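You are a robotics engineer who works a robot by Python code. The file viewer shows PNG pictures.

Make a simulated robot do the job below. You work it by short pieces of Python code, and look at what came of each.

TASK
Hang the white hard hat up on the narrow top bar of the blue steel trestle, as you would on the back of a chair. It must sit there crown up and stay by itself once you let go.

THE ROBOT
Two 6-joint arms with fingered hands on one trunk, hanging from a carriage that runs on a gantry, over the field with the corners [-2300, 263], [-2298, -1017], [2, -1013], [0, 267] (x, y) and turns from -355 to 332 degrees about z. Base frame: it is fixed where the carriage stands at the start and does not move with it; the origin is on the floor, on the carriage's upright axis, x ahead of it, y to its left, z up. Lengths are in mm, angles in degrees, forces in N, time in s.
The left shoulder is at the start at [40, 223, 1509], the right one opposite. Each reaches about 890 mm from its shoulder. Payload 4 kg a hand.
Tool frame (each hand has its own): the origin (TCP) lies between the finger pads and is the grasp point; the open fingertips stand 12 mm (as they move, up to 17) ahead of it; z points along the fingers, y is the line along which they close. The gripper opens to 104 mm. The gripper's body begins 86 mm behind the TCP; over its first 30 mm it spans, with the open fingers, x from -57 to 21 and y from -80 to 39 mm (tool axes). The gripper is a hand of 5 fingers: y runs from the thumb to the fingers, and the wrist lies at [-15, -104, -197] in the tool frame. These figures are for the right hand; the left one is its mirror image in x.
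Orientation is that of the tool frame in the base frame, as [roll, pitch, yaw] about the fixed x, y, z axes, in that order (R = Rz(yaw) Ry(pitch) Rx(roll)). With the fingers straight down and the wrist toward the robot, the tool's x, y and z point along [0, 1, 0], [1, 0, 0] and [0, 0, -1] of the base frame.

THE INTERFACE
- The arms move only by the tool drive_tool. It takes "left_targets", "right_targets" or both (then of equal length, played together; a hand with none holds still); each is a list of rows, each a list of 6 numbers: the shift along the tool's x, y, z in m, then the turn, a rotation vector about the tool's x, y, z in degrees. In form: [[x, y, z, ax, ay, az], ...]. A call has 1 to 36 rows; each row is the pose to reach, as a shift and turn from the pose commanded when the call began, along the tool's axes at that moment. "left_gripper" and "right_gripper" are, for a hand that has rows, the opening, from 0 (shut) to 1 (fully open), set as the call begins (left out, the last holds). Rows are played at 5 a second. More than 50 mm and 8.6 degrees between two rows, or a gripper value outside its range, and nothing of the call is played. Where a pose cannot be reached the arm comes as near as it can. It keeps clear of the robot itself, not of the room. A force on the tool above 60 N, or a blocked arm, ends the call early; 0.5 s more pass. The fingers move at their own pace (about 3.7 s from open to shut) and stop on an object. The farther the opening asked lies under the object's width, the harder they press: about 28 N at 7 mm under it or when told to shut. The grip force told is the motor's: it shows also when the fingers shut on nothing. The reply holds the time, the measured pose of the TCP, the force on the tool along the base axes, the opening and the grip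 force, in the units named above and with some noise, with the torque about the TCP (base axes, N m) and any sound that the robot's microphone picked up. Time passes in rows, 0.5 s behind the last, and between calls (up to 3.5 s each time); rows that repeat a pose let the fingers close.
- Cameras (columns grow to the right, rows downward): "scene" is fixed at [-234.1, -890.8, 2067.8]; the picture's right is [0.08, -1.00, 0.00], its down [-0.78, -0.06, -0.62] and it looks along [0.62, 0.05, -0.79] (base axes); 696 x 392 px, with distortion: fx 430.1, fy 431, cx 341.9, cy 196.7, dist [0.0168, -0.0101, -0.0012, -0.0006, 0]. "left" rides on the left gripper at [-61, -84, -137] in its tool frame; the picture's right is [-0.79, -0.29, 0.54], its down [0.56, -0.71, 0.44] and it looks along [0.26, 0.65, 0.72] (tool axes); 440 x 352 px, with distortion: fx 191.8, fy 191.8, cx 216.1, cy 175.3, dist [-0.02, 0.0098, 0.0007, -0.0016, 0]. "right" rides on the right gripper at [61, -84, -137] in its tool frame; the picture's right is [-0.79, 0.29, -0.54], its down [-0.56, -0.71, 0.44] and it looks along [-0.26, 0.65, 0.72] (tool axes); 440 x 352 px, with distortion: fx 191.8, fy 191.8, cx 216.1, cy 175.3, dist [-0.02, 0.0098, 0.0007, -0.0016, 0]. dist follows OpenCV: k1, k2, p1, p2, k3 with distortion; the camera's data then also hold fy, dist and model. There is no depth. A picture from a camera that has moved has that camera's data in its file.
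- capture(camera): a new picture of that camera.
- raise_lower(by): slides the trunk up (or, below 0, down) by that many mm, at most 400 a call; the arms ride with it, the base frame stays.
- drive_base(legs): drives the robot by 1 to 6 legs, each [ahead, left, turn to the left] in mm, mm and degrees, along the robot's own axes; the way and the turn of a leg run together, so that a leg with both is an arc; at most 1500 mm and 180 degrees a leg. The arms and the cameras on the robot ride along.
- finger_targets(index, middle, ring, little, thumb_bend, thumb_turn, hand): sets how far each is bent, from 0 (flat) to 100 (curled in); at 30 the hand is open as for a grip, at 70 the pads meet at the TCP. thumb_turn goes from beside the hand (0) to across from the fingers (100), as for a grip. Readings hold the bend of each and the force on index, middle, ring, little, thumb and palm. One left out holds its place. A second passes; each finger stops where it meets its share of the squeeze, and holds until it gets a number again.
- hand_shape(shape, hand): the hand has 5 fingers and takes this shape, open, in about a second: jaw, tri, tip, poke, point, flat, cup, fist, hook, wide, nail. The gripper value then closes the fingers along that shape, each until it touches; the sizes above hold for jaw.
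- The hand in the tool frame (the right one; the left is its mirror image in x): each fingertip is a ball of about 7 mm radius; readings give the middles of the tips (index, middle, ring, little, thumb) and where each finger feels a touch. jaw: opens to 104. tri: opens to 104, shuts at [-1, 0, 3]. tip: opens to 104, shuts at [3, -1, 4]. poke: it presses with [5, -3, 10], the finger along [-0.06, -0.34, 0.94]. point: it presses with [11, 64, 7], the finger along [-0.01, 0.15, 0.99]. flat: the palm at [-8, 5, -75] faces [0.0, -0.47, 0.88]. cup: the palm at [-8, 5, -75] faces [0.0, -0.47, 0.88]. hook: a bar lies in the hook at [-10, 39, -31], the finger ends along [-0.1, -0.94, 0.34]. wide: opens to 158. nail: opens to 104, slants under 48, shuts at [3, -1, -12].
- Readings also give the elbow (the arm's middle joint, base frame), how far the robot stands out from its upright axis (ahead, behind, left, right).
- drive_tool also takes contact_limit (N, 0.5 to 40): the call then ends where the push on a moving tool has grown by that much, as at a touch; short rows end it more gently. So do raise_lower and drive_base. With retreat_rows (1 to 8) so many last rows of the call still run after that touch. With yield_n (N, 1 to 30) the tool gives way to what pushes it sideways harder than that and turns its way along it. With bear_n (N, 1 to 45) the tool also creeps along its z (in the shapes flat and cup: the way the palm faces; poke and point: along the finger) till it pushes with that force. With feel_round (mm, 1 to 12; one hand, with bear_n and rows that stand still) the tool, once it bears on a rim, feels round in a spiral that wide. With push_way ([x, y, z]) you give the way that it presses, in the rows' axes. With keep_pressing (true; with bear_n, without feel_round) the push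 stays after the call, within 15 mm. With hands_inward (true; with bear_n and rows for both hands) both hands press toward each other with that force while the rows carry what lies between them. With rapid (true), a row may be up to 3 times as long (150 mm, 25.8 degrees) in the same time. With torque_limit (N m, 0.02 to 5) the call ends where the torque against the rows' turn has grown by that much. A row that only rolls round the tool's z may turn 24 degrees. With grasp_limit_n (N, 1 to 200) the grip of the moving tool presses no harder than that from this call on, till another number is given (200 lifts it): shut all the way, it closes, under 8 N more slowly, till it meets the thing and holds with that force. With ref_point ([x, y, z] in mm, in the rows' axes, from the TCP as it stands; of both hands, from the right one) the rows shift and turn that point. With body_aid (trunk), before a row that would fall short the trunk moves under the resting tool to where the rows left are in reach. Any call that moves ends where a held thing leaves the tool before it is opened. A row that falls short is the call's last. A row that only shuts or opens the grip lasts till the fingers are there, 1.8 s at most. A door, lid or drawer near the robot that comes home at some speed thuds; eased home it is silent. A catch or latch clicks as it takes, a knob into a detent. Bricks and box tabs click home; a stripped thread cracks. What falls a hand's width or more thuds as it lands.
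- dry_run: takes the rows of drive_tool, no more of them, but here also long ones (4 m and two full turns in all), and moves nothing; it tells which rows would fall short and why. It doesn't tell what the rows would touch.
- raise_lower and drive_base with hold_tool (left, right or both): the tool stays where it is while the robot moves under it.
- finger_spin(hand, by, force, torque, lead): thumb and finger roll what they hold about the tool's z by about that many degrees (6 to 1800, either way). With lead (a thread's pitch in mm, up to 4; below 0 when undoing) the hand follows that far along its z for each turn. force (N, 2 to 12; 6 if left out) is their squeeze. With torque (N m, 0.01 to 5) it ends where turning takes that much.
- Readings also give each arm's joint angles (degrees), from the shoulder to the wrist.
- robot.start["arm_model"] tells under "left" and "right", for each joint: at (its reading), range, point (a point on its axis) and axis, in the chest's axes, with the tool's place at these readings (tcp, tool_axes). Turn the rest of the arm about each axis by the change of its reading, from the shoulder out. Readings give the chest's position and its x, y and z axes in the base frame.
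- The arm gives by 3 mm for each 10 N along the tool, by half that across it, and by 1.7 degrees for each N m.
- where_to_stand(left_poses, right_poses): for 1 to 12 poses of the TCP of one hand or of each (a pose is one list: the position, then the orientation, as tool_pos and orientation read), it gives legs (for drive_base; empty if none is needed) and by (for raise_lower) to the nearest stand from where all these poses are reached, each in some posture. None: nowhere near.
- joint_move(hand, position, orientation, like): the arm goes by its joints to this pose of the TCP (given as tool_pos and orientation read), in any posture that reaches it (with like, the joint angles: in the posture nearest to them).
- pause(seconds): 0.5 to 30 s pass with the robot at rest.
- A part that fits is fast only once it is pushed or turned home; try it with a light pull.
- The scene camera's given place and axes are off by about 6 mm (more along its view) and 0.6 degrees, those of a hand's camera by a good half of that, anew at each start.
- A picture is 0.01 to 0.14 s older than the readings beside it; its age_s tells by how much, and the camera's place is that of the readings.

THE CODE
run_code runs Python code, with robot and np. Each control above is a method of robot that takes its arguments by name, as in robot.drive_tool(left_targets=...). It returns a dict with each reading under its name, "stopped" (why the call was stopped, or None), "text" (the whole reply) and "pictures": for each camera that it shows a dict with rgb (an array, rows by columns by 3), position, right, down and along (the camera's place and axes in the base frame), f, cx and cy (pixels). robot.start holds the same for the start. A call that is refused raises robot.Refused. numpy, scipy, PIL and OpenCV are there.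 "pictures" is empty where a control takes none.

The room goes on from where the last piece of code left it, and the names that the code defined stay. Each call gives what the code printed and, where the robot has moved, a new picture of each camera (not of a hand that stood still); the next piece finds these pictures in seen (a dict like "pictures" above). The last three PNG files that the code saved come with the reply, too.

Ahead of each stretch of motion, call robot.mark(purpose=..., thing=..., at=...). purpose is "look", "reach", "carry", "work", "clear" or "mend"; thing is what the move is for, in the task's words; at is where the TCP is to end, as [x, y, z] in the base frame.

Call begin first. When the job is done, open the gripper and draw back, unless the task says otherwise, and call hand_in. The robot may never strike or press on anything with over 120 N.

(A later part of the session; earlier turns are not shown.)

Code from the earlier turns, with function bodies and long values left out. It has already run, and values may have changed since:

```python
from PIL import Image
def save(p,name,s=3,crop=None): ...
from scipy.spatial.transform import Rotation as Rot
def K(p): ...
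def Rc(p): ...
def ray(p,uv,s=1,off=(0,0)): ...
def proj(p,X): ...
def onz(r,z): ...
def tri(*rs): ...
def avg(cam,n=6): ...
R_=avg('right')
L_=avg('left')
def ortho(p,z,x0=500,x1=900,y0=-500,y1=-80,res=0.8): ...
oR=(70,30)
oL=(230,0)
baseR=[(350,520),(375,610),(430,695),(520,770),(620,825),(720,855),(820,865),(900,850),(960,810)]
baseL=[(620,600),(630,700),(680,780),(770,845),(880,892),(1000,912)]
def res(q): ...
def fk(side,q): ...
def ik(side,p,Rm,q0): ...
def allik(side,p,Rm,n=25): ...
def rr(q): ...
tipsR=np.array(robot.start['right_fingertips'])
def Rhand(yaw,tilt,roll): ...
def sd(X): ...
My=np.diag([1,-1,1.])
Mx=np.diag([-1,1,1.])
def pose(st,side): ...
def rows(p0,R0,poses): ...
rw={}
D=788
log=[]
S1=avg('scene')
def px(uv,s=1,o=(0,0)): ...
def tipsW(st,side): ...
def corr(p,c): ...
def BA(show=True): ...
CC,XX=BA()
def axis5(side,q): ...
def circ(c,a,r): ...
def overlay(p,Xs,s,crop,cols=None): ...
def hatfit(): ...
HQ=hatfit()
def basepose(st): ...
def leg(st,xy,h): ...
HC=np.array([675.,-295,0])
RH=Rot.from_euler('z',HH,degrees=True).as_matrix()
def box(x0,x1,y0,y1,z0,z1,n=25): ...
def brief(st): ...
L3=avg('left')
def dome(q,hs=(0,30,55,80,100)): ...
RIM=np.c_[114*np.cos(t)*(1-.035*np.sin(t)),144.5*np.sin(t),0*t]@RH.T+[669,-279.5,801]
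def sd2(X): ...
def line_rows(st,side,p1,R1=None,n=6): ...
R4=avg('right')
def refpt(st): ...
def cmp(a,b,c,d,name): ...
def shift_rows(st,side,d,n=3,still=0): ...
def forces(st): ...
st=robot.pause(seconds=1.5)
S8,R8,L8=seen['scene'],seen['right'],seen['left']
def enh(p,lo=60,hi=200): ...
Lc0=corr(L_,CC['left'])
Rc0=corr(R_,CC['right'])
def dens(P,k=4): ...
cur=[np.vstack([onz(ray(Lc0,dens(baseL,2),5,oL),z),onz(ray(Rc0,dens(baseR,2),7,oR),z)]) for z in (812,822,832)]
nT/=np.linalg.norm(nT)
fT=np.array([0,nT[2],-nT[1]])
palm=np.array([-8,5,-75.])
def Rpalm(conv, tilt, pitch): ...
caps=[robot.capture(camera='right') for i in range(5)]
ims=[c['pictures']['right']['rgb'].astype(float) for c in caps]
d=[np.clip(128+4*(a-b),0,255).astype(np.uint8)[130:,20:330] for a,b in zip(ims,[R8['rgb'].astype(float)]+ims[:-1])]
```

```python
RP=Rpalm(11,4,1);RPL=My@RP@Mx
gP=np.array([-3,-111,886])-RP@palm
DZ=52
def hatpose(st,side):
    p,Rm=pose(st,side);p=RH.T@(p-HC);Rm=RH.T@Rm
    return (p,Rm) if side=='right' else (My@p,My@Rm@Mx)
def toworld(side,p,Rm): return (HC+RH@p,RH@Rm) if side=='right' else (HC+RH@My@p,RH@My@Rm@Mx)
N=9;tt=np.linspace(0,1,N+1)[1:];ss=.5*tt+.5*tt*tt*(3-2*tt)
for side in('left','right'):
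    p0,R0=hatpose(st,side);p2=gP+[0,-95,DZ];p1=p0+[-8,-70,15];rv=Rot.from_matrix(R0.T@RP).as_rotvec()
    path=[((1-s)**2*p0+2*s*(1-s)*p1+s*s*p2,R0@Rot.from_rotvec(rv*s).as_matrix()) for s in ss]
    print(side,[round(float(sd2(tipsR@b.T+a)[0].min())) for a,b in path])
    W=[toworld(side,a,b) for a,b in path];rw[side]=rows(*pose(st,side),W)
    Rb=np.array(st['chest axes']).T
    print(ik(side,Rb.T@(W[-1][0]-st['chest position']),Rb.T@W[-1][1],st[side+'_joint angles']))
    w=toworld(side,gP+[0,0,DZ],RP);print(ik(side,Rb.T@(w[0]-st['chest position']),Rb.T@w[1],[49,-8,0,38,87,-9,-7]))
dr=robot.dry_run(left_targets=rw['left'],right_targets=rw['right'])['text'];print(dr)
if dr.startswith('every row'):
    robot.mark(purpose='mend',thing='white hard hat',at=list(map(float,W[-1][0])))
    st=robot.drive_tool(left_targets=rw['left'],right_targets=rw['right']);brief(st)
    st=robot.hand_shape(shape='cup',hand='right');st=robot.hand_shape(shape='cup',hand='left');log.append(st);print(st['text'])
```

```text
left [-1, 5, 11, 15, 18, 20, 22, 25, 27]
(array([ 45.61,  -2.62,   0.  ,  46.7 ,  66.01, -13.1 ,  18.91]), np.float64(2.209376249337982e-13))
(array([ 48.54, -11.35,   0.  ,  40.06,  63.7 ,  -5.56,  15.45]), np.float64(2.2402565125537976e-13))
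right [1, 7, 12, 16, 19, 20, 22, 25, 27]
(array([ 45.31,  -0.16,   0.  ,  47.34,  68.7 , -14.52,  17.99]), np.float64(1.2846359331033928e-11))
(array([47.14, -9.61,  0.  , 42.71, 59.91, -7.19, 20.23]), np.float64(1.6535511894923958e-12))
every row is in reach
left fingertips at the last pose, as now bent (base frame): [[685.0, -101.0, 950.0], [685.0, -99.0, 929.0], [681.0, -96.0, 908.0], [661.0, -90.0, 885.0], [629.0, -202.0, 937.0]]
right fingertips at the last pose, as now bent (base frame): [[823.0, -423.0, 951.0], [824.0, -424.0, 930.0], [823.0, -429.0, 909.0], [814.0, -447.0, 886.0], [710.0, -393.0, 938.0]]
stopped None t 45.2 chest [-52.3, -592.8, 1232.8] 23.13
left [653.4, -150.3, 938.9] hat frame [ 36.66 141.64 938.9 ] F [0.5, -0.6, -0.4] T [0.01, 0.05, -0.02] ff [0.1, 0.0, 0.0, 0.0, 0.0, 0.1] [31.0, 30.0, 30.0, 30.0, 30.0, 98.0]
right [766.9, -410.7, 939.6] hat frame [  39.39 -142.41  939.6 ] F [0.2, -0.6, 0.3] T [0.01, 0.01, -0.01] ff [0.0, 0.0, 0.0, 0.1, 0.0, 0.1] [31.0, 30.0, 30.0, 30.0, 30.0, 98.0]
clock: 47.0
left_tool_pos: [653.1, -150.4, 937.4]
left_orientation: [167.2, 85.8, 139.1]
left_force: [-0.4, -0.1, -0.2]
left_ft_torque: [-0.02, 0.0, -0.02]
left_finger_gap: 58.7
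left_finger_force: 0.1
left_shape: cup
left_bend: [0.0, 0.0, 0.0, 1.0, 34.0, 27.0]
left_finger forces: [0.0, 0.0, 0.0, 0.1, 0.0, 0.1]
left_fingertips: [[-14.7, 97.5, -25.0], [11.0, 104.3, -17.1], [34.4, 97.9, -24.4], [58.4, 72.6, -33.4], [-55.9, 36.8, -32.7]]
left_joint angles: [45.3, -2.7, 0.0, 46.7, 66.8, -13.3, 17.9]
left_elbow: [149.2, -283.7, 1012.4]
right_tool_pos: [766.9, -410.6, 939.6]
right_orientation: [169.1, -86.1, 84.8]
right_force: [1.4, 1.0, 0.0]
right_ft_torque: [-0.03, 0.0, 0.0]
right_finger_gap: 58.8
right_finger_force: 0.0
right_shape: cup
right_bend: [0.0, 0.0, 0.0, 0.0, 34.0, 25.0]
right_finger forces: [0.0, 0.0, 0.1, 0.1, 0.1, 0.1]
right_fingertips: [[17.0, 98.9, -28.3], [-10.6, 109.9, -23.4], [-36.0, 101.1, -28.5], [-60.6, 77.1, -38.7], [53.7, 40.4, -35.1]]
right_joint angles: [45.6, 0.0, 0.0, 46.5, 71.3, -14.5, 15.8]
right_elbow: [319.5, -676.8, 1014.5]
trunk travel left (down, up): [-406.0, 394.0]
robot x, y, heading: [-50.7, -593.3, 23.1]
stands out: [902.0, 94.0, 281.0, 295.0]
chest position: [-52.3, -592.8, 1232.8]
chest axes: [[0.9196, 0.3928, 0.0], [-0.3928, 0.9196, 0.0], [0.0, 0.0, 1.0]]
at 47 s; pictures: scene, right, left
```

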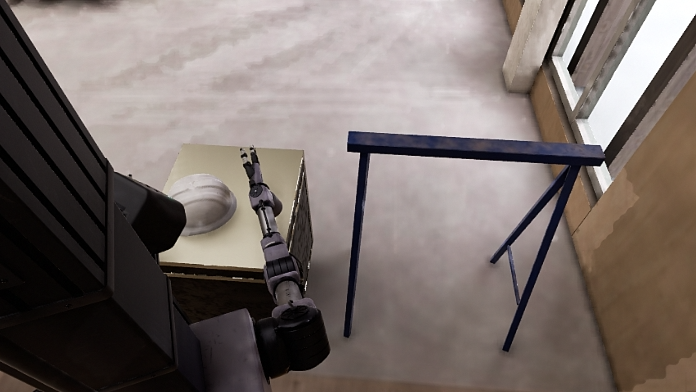

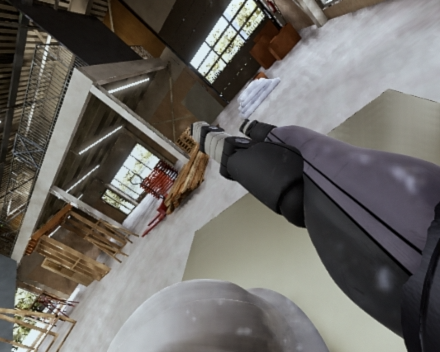

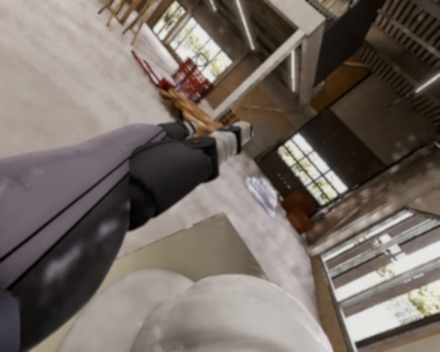

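```python
S9=avg('scene',4);R9=avg('right',4);L9=avg('left',4);st9=st
Image.fromarray(np.vstack([overlay(corr(R9,CC['right']),[RIM]+dome(HQ,(0,55)),5,(70,200,370,352)),overlay(corr(L9,CC['left']),[RIM]+dome(HQ,(0,55)),5,(40,200,340,352))])).save('r.png')
Image.fromarray(np.vstack([overlay(corr(p,CC['scene']),[RIM],10,(150,160,300,245)) for p in (S1,S9)])).save('s.png')
p,Rm=pose(st,'right')
grid=np.array([palm+[x+8,0,0]+fT*f for x in(-50,-8) for f in range(-60,101,10)])
Image.fromarray(overlay(corr(S9,CC['scene']),[grid[:17]@Rm.T+p,grid[17:]@Rm.T+p,tipsW(st,'right')],12,(225,135,295,215))).save('h.png')
```

```text
at 47 s; pictures: r.png, s.png, h.png
```

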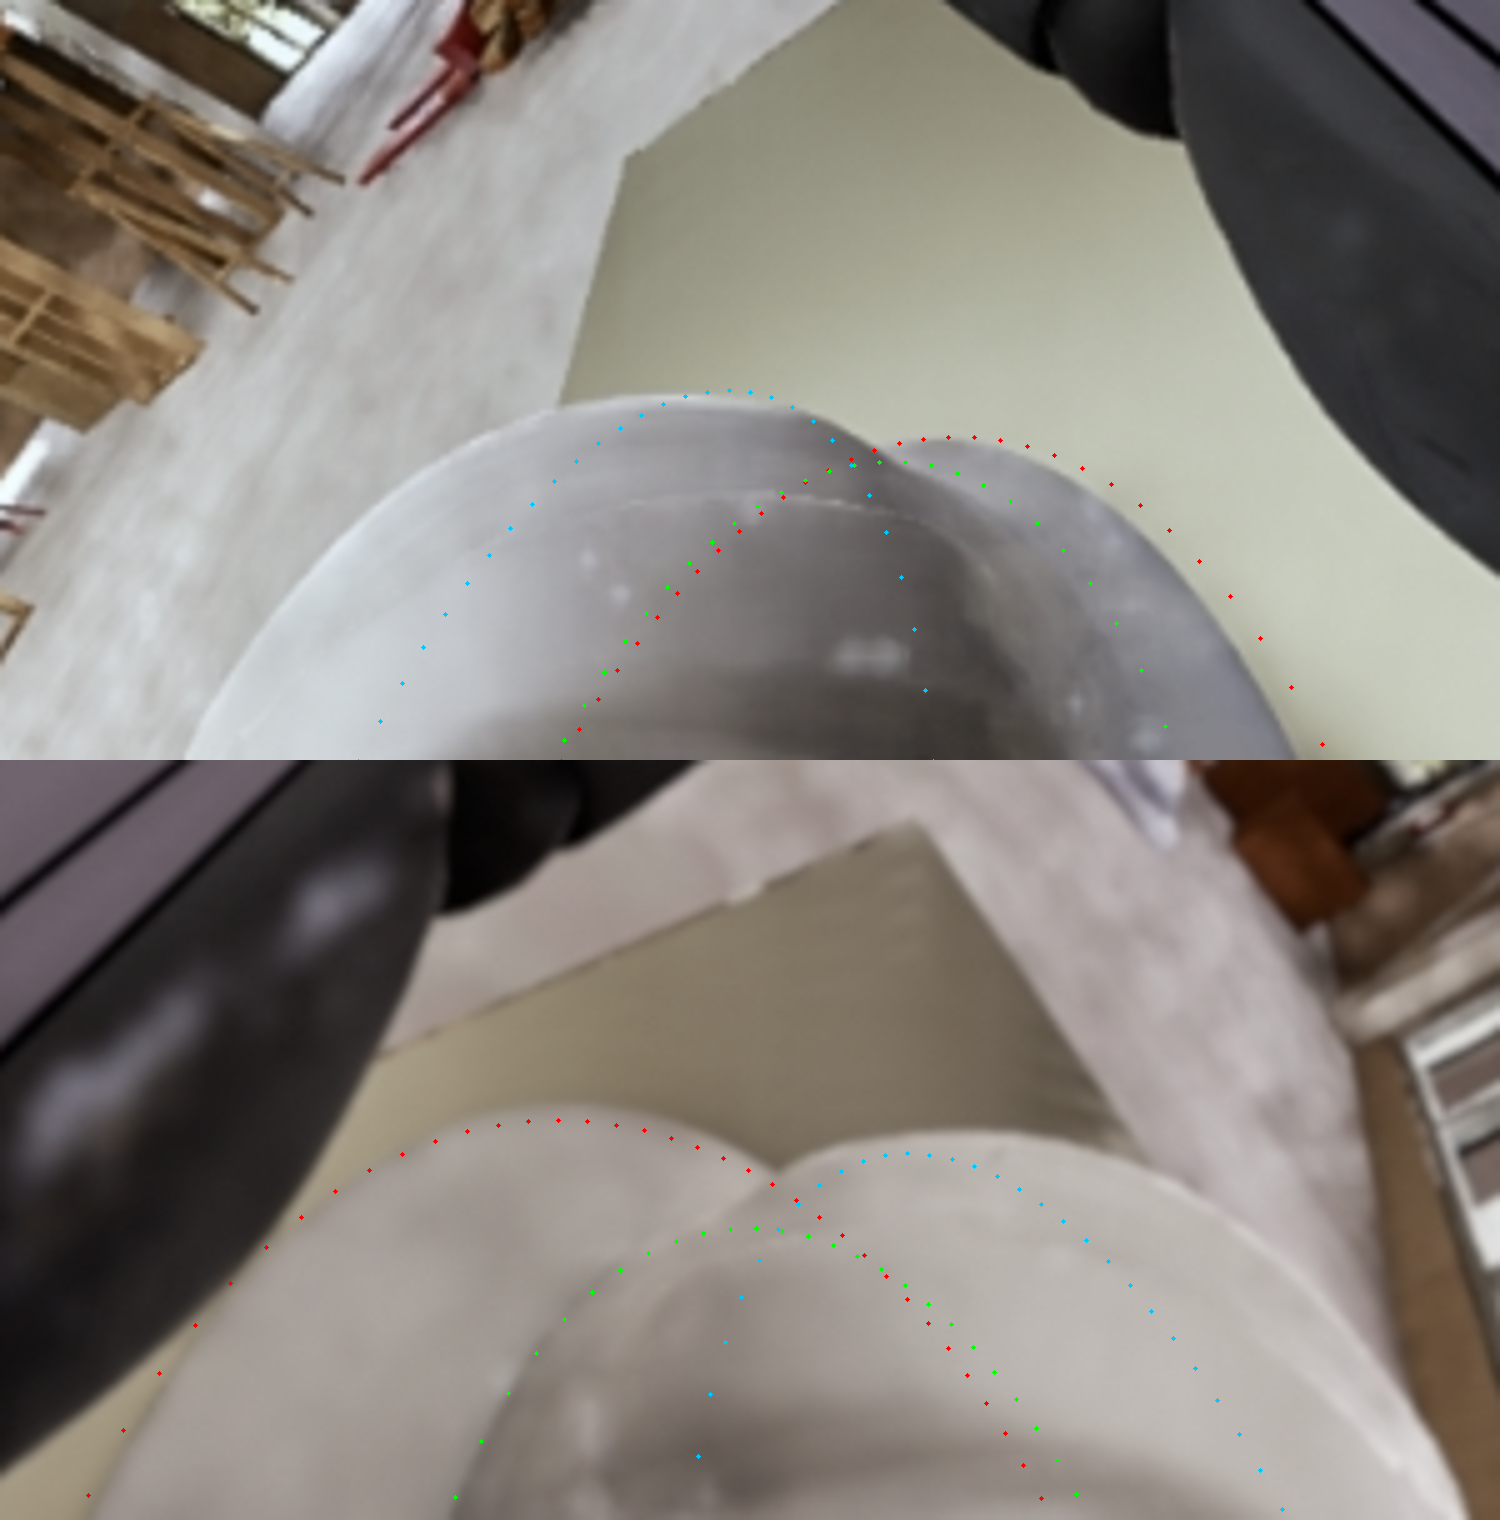

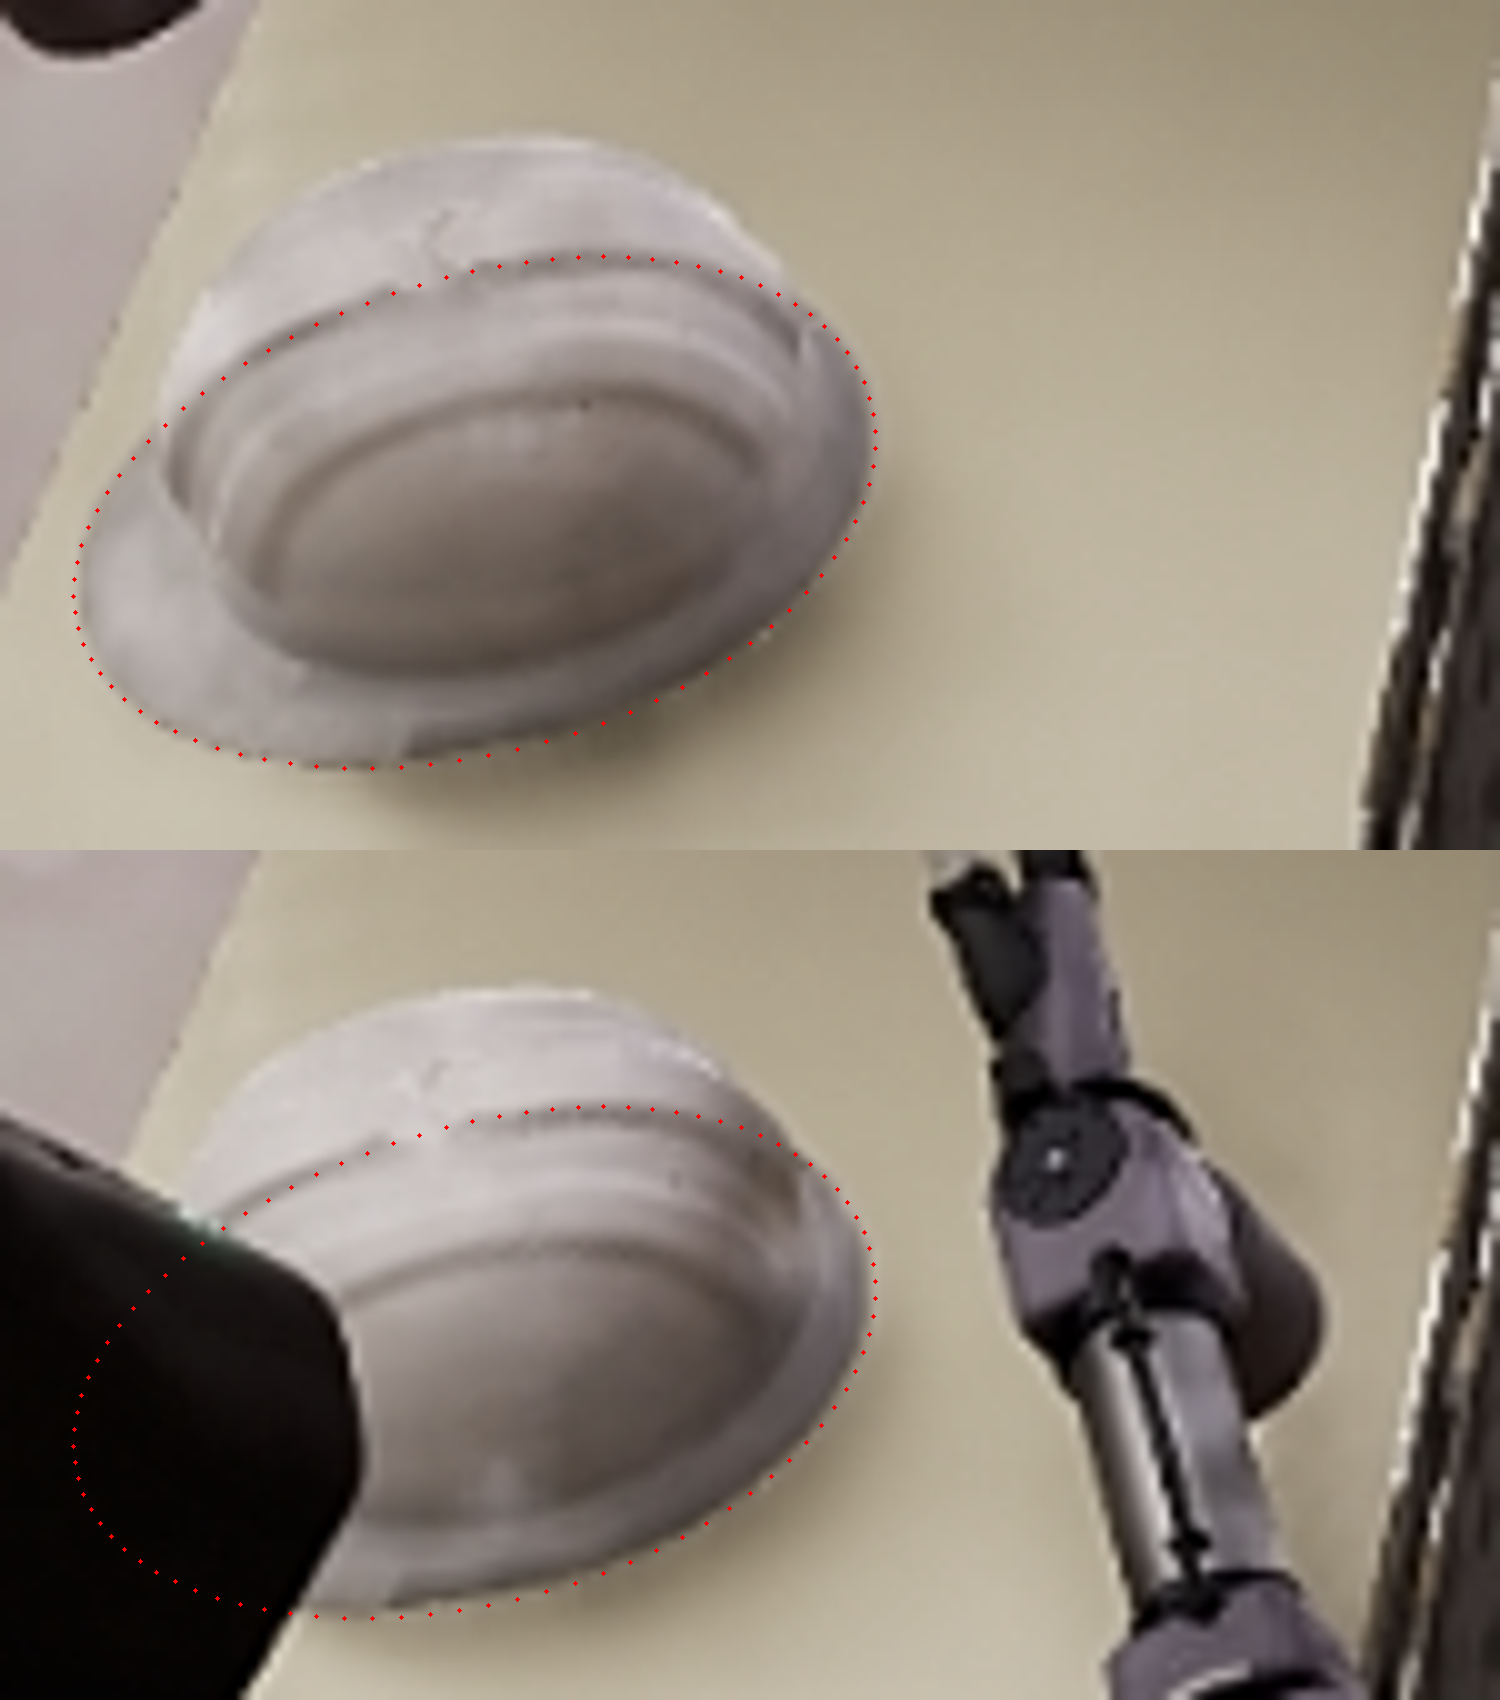

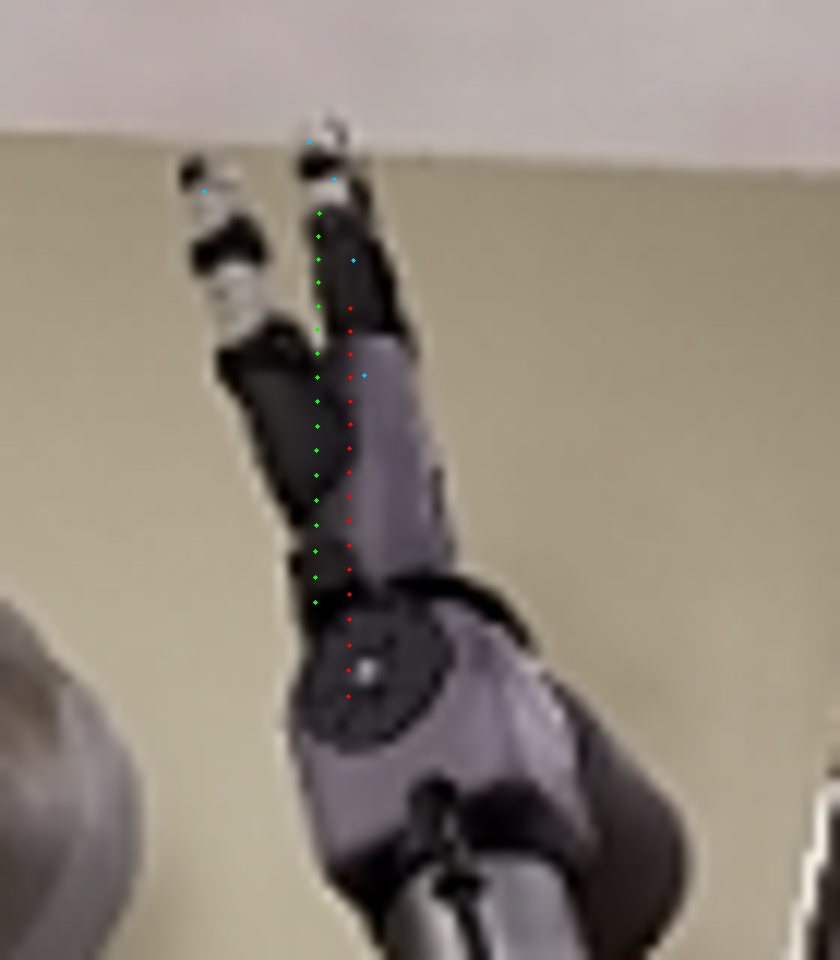

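```python
HC=np.array([676.,-293.5,0]);HH=21.5;RH=Rot.from_euler('z',HH,degrees=True).as_matrix()
robot.mark(purpose='mend',thing='white hard hat',at=list(map(float,toworld('right',gP,RP)[0])))
st=robot.raise_lower(by=-51)
for side in('left','right'): rw[side]=line_rows(st,side,*toworld(side,gP+[0,-32,0],RP),n=7)
st=robot.drive_tool(left_targets=rw['left'],right_targets=rw['right'],left_gripper=0.6,right_gripper=0.6);log.append(st);brief(st)
def tipinfo(st):
    for s in('left','right'):
        X=(tipsW(st,s)-HC)@RH;print(s,st[s+'_joint angles'],st[s+'_finger_gap'],st[s+'_finger_force']);print(np.c_[np.array(st[s+'_fingertips']),X,sd2(X)[0]])
tipinfo(st)
```

```text
stopped None t 50.0 chest [-51.8, -593.0, 1182.7] 23.13
left [684.0, -205.0, 889.1] hat frame [ 39.88  79.41 889.1 ] F [0.0, -0.5, 0.3] T [0.0, 0.05, 0.02] ff [0.0, 0.0, 0.1, 0.1, 0.1, 0.0] [9.0, 6.0, 8.0, 13.0, 77.0, 25.0]
right [743.1, -354.7, 888.8] hat frame [ 40.   -81.53 888.8 ] F [0.0, 0.6, 0.1] T [0.01, 0.0, 0.0] ff [0.0, 0.0, 0.0, 0.1, 0.0, 0.0] [4.0, 6.0, 7.0, 13.0, 34.0, 25.0]
left [49.2, -7.3, 0.0, 39.7, 73.3, -9.9, 8.9] 40.5 0.0
[[-13.4   85.   -12.8   97.98 142.43 903.96  71.54]
 [  9.9   96.6   -9.1  108.39 148.29 880.55  76.92]
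 [ 34.2   85.3  -11.2   97.39 144.16 856.37  63.83]
 [ 58.    67.9  -29.2   71.63 148.37 833.75  51.36]
 [-53.    41.4  -34.8   51.87 129.42 944.68  57.67]]
right [45.7, -7.7, 0.0, 45.0, 54.8, -7.9, 26.4] 39.5 9.9
[[  15.6    91.4   -17.8   100.42 -151.69  907.29   80.63]
 [  -9.4    98.1   -10.6   109.29 -152.08  881.93   80.47]
 [ -34.8    88.5   -14.9    98.24 -151.16  856.77   69.74]
 [ -58.1    68.1   -29.3    72.53 -151.13  834.3    54.17]
 [  53.7    40.4   -35.1    51.23 -130.34  945.72   58.72]]
at 50 s; pictures: scene, right, left
```

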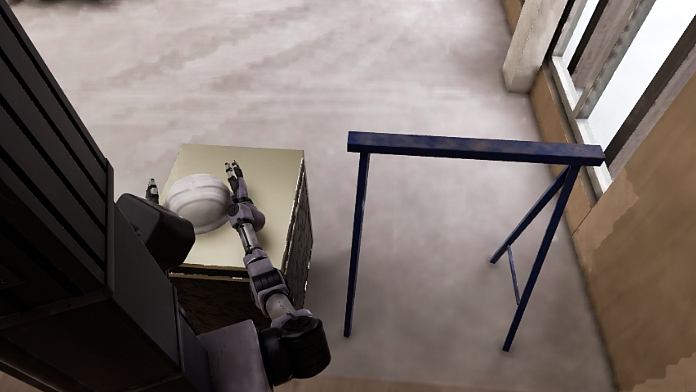

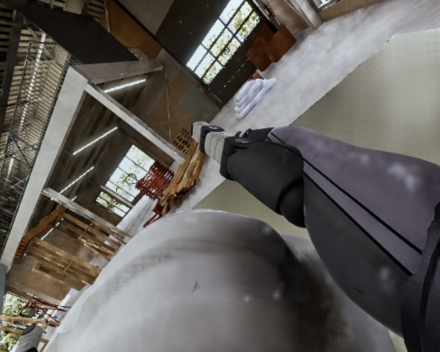

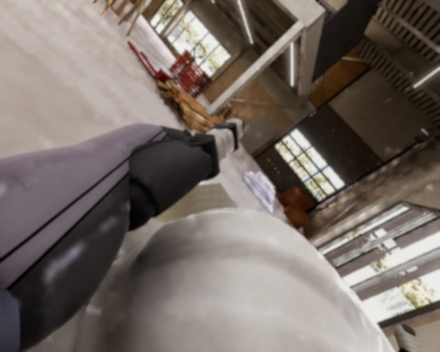

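```python
for side in('left','right'): rw[side]=line_rows(st,side,*toworld(side,gP+[0,-12,0],RP),n=6)
st=robot.drive_tool(left_targets=rw['left'],right_targets=rw['right'],left_gripper=0.0,right_gripper=0.0,grasp_limit_n=8);log.append(st);brief(st);tipinfo(st)
```

```text
stopped None t 51.7 chest [-51.7, -592.8, 1182.7] 23.13
left [690.2, -220.0, 889.0] hat frame [ 40.15  63.18 889.  ] F [0.8, 0.7, -0.3] T [0.07, -0.05, -0.02] ff [0.0, 0.1, 0.0, 0.9, 0.0, 0.0] [1.0, 40.0, 0.0, 57.0, 77.0, 25.0]
right [736.8, -333.9, 886.8] hat frame [ 41.76 -59.87 886.8 ] F [0.2, -0.7, 0.2] T [-0.02, -0.02, -0.01] ff [0.1, 0.0, 0.0, 0.1, 0.0, 0.0] [17.0, 16.0, 18.0, 33.0, 82.0, 24.0]
left [50.5, -7.4, 0.0, 37.0, 84.5, -9.8, -2.9] 22.1 0.1
[[-15.2   93.3  -21.   100.15 136.89 907.57  70.  ]
 [  9.8   43.7    9.2   79.72  84.04 879.52  14.03]
 [ 34.5   95.8  -21.8  100.29 142.38 858.1   64.48]
 [ 48.4   26.6  -15.5   49.92  95.09 842.34  -4.37]
 [-53.    41.4  -34.8   52.05 112.61 945.12  46.46]]
right [47.1, -9.0, 0.0, 42.2, 63.4, -5.5, 17.3] 17.7 8.2
[[  12.2    78.6    -8.9    97.   -116.    901.11   52.04]
 [ -10.2    82.6     0.3   105.35 -112.88  878.25   50.39]
 [ -32.8    76.1    -5.6    96.   -114.7   855.95   41.71]
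 [ -54.5    54.    -19.2    69.74 -112.44  834.75   21.06]
 [  45.5    46.5   -37.7    54.79 -115.6   935.57   43.77]]
at 52 s; pictures: scene, right, left
```

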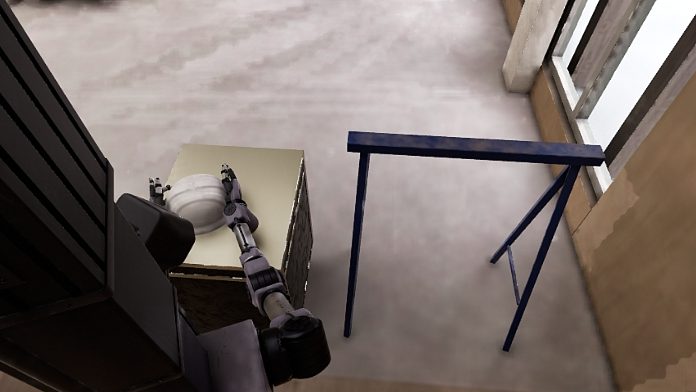

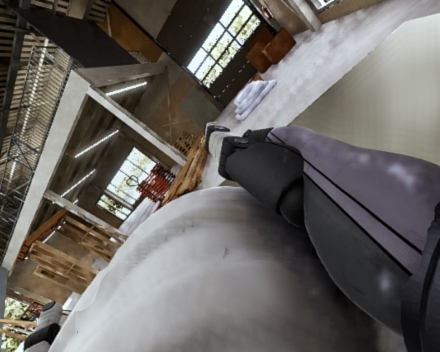

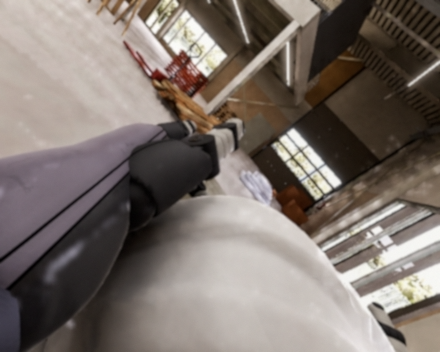

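```python
caps=[robot.capture(camera='scene')['pictures']['scene'] for i in range(3)]
ims=[c['rgb'][150:240,135:275] for c in [seen['scene']]+caps]
save(np.vstack([np.hstack(ims[:2]),np.hstack(ims[2:])]),'s.png',6)
print(st['text'])
```

```text
clock: 51.7
left_tool_pos: [690.2, -220.0, 889.0]
left_orientation: [162.8, 85.9, 133.1]
left_force: [0.8, 0.7, -0.3]
left_ft_torque: [0.07, -0.05, -0.02]
left_finger_gap: 22.1
left_finger_force: 0.1
left_shape: cup
left_bend: [1.0, 40.0, 0.0, 57.0, 77.0, 25.0]
left_finger forces: [0.0, 0.1, 0.0, 0.9, 0.0, 0.0]
left_fingertips: [[-15.2, 93.3, -21.0], [9.8, 43.7, 9.2], [34.5, 95.8, -21.8], [48.4, 26.6, -15.5], [-53.0, 41.4, -34.8]]
left_touch: [-, -, -, [49.6, 20.7, -13.2], -]
left_joint angles: [50.5, -7.4, 0.0, 37.0, 84.5, -9.8, -2.9]
left_elbow: [174.1, -300.0, 987.7]
right_tool_pos: [736.8, -333.9, 886.8]
right_orientation: [163.0, -86.1, 88.9]
right_force: [0.2, -0.7, 0.2]
right_ft_torque: [-0.02, -0.02, -0.01]
right_finger_gap: 17.7
right_finger_force: 8.2
right_shape: cup
right_bend: [17.0, 16.0, 18.0, 33.0, 82.0, 24.0]
right_finger forces: [0.1, 0.0, 0.0, 0.1, 0.0, 0.0]
right_fingertips: [[12.2, 78.6, -8.9], [-10.2, 82.6, 0.3], [-32.8, 76.1, -5.6], [-54.5, 54.0, -19.2], [45.5, 46.5, -37.7]]
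right_joint angles: [47.1, -9.0, 0.0, 42.2, 63.4, -5.5, 17.3]
right_elbow: [300.8, -625.9, 972.2]
left joints allow a turn about the tool's z of: [0.0, 0.0]
right joints allow a turn about the tool's z of: [0.0, 0.0]
trunk travel left (down, up): [-355.0, 445.0]
robot x, y, heading: [-50.7, -593.3, 23.1]
stands out: [899.0, 94.0, 285.0, 286.0]
chest position: [-51.7, -592.8, 1182.7]
chest axes: [[0.9196, 0.3929, 0.0002], [-0.3929, 0.9196, 0.0001], [-0.0001, -0.0002, 1.0]]
at 54 s; pictures: s.png
```

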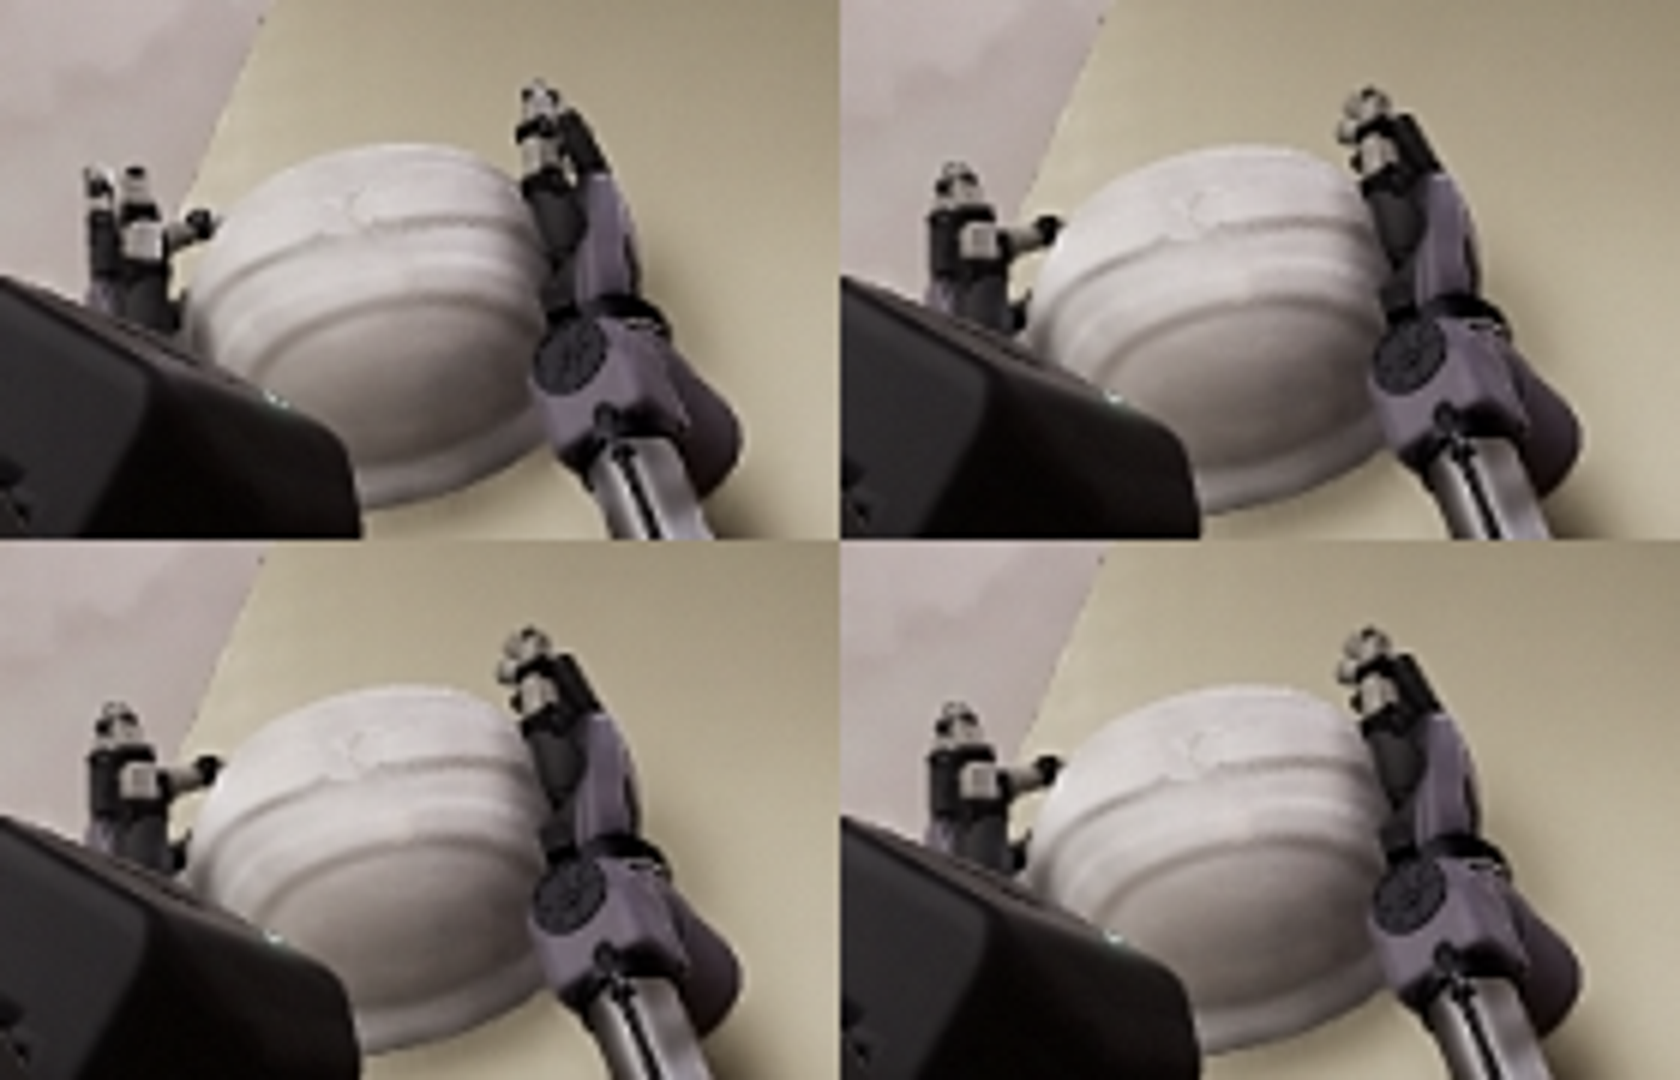

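```python
for h in('left','right'): st=robot.finger_targets(index=18,middle=26,ring=32,little=35,thumb_bend=34,hand=h)
brief(st);tipinfo(st)
ok=all(abs(st[s+'_bend'][3]-35)<8 and abs(st[s+'_bend'][1]-26)<8 for s in('left','right'))
if ok:
    Z=[[0.]*6]*11
    st=robot.drive_tool(left_targets=Z,right_targets=Z,bear_n=14,hands_inward=True,ref_point=refpt(st));log.append(st);brief(st);tipinfo(st);print(st.get('left_touch'),st.get('right_touch'))
```

```text
stopped None t 57.2 chest [-51.8, -592.9, 1182.7] 23.13
left [688.8, -219.5, 888.2] hat frame [ 39.03  64.16 888.2 ] F [0.5, 0.8, -0.7] T [0.0, 0.05, 0.01] ff [0.0, 0.0, 0.1, 0.0, 0.0, 0.0] [17.0, 27.0, 30.0, 55.0, 34.0, 25.0]
right [736.5, -334.0, 886.6] hat frame [ 41.45 -59.86 886.6 ] F [0.4, 0.2, -0.2] T [-0.01, 0.04, 0.03] ff [0.0, 0.1, 0.0, 0.0, 0.0, 0.0] [33.0, 33.0, 32.0, 49.0, 78.0, 25.0]
left [50.6, -7.4, 0.0, 36.8, 84.8, -9.9, -3.2] 95.4 0.0
[[-13.1   76.2   -5.8   95.15 115.49 903.27  51.15]
 [ 10.3   64.3    2.4   90.39 103.22 879.12  33.6 ]
 [ 31.1   59.8   -0.3   84.65 103.89 858.46  26.56]
 [ 49.1   28.3  -14.6   50.67  96.48 840.82  -2.9 ]
 [-84.9   -1.5  -34.2   18.7   84.15 975.19  44.85]]
right [47.1, -9.0, 0.0, 42.2, 63.3, -5.5, 17.3] 62.0 0.0
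[[ 10.5   59.9   -0.7   87.45 -97.88 898.31  33.31]
 [ -9.8   54.     6.8   87.14 -89.63 877.45  22.48]
 [-31.1   56.3    0.1   84.09 -97.58 856.69  21.79]
 [-51.5   36.6  -13.    60.04 -96.39 836.79   2.69]
 [ 71.3   21.8  -31.5   40.06 -93.47 960.22  41.59]]
at 57 s; pictures: scene, right, left
```

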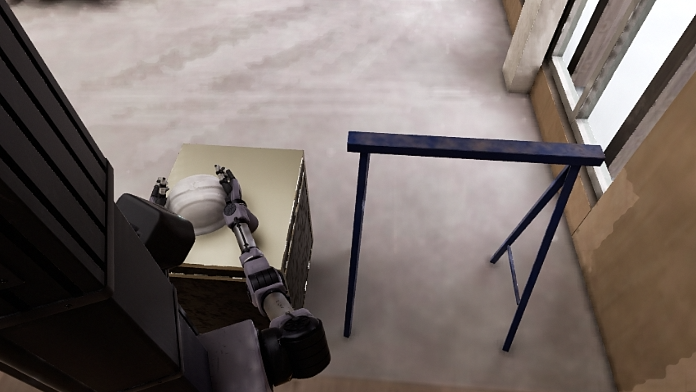

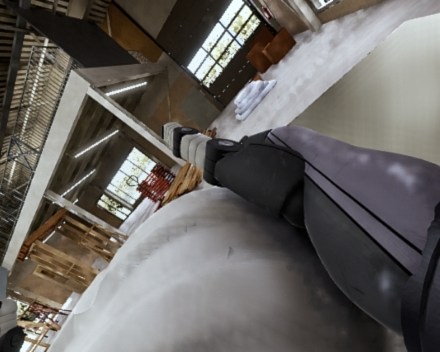

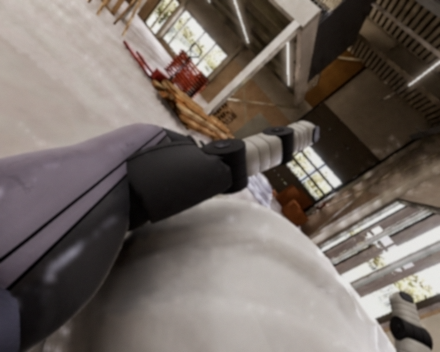

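```python
st=robot.pause(seconds=0.5);brief(st);tipinfo(st)
save(seen['scene'],'s.png',10,(135,150,275,240))
```

```text
stopped None t 57.7 chest [-51.8, -593.0, 1182.7] 23.13
left [688.9, -219.5, 888.3] hat frame [ 39.12  64.12 888.3 ] F [-0.8, -0.7, 0.0] T [0.03, -0.01, 0.01] ff [0.0, 0.0, 0.1, 0.0, 0.1, 0.0] [17.0, 26.0, 32.0, 55.0, 32.0, 25.0]
right [736.6, -334.1, 886.7] hat frame [ 41.5  -59.98 886.7 ] F [-0.1, 0.3, 0.7] T [0.04, 0.01, -0.04] ff [0.0, 0.0, 0.0, 0.0, 0.0, 0.0] [30.0, 29.0, 32.0, 47.0, 33.0, 25.0]
left [50.6, -7.4, 0.0, 36.8, 84.8, -9.9, -3.2] 104.0 0.1
[[-13.1   76.2   -5.8   95.25 115.45 903.37  51.22]
 [ 10.2   66.3    2.6   92.17 104.28 879.35  35.59]
 [ 31.    57.3   -0.4   82.73 102.36 858.62  24.18]
 [ 49.1   28.3  -14.6   50.76  96.45 840.92  -2.86]
 [-89.6   -9.5  -36.    11.55  80.2  979.93  46.56]]
right [47.1, -9.0, 0.0, 42.2, 63.3, -5.5, 17.3] 74.0 0.1
[[  11.1    63.6    -1.5    89.86 -100.94  899.14   37.12]
 [ -10.3    60.9     4.8    91.23  -95.72  877.32   29.17]
 [ -31.1    56.3     0.1    84.15  -97.71  856.79   21.92]
 [ -51.3    37.1   -12.5    60.8   -96.44  837.07    3.24]
 [  78.2    12.2   -32.7    32.13  -87.97  967.09   42.18]]
at 58 s; pictures: scene, right, left, s.png
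```

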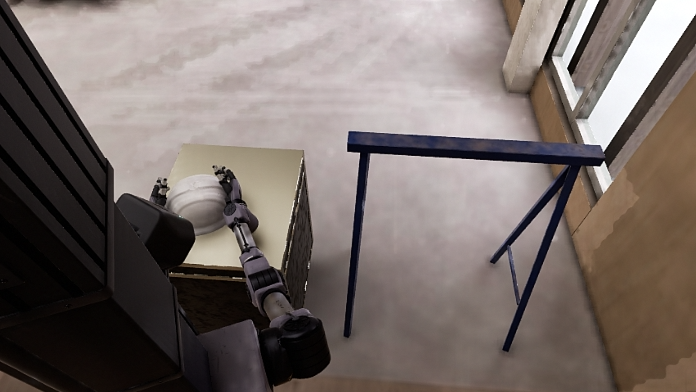

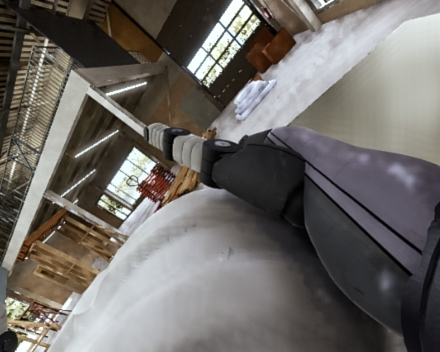

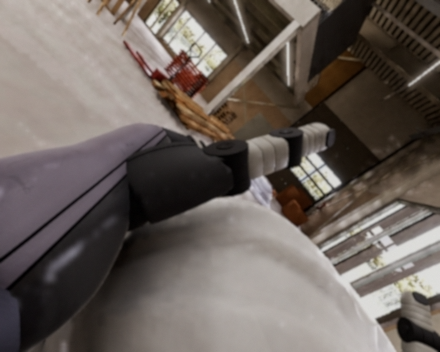

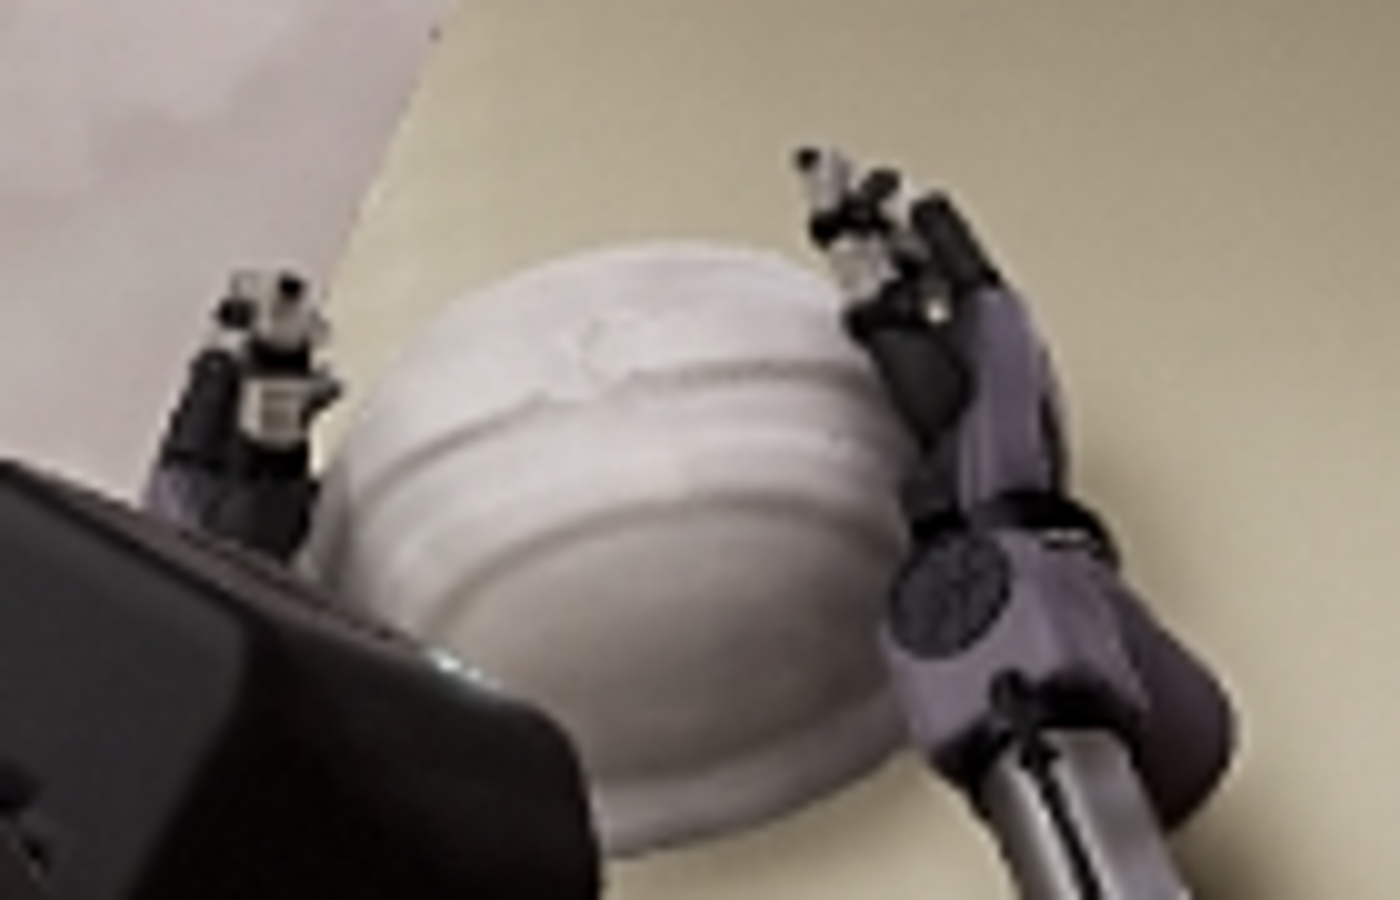

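```python
Z=[[0.]*6]*11
st=robot.drive_tool(left_targets=Z,right_targets=Z,bear_n=14,hands_inward=True,ref_point=refpt(st),grasp_limit_n=200);log.append(st);brief(st);tipinfo(st);print(st.get('left_touch'),st.get('right_touch'))
def cop(st):
    for s in('left','right'):
        F=RH.T@np.array(st[s+'_force']);M=RH.T@np.array(st[s+'_ft_torque'])*1000;p=RH.T@(pose(st,s)[0]-HC)
        r=p+np.cross(F,M)/(F@F);v=110*(1 if s=='left' else -1);print(s,'F',F,'line of force meets v',r+F*(v-r[1])/F[1])
cop(st)
save(robot.capture(camera='scene')['pictures']['scene'],'s.png',10,(135,150,275,240))
```

```text
stopped None t 60.4 chest [-51.8, -593.1, 1182.7] 23.13
left [696.6, -235.8, 885.7] hat frame [ 40.31  46.14 885.7 ] F [-5.4, 12.1, 0.7] T [0.41, 0.23, -0.74] ff [0.0, 0.0, 0.1, 0.1, 0.7, 11.9] [19.0, 26.0, 32.0, 36.0, 33.0, 25.0]
right [729.1, -317.5, 886.2] hat frame [ 40.61 -41.79 886.2 ] F [5.3, -12.7, -0.8] T [-0.37, -0.22, 0.88] ff [0.0, 0.1, 0.0, 0.1, 0.0, 13.1] [17.0, 26.0, 32.0, 35.0, 1.0, 25.0]
left [53.4, -7.4, 0.0, 31.3, 97.5, -10.4, -17.2] 136.2 6.5
[[-12.1   73.2   -4.6   95.37  93.8  900.62  37.33]
 [ 10.2   66.3    2.6   93.77  85.92 877.55  25.5 ]
 [ 31.    57.3   -0.4   84.26  84.58 856.81  13.86]
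 [ 54.6   50.3  -14.7   69.27  93.57 834.33   6.85]
 [-95.9  -44.9  -48.3  -22.13  47.58 983.9   40.8 ]]
right [48.3, -9.7, 0.0, 40.3, 68.8, -5.7, 10.4] 132.4 6.6
[[ 12.8   75.6   -4.7   97.27 -91.3  901.69  37.7 ]
 [-10.5   66.2    3.    94.13 -81.33 877.58  23.32]
 [-31.1   56.3    0.1   84.08 -79.11 856.97  10.58]
 [-53.7   50.   -16.1   68.56 -89.66 835.5    3.67]
 [ 94.7  -40.2  -46.7  -17.64 -45.72 982.93  38.9 ]]
[None, None, None, None, [-13.7, -31.1, -80.0]] None
left F [-0.59 13.24  0.7 ] line of force meets v [-18.45 110.   853.88]
right F [  0.28 -13.76  -0.8 ] line of force meets v [ -22.02 -110.    851.34]
at 60 s; pictures: scene, right, left, s.png
```

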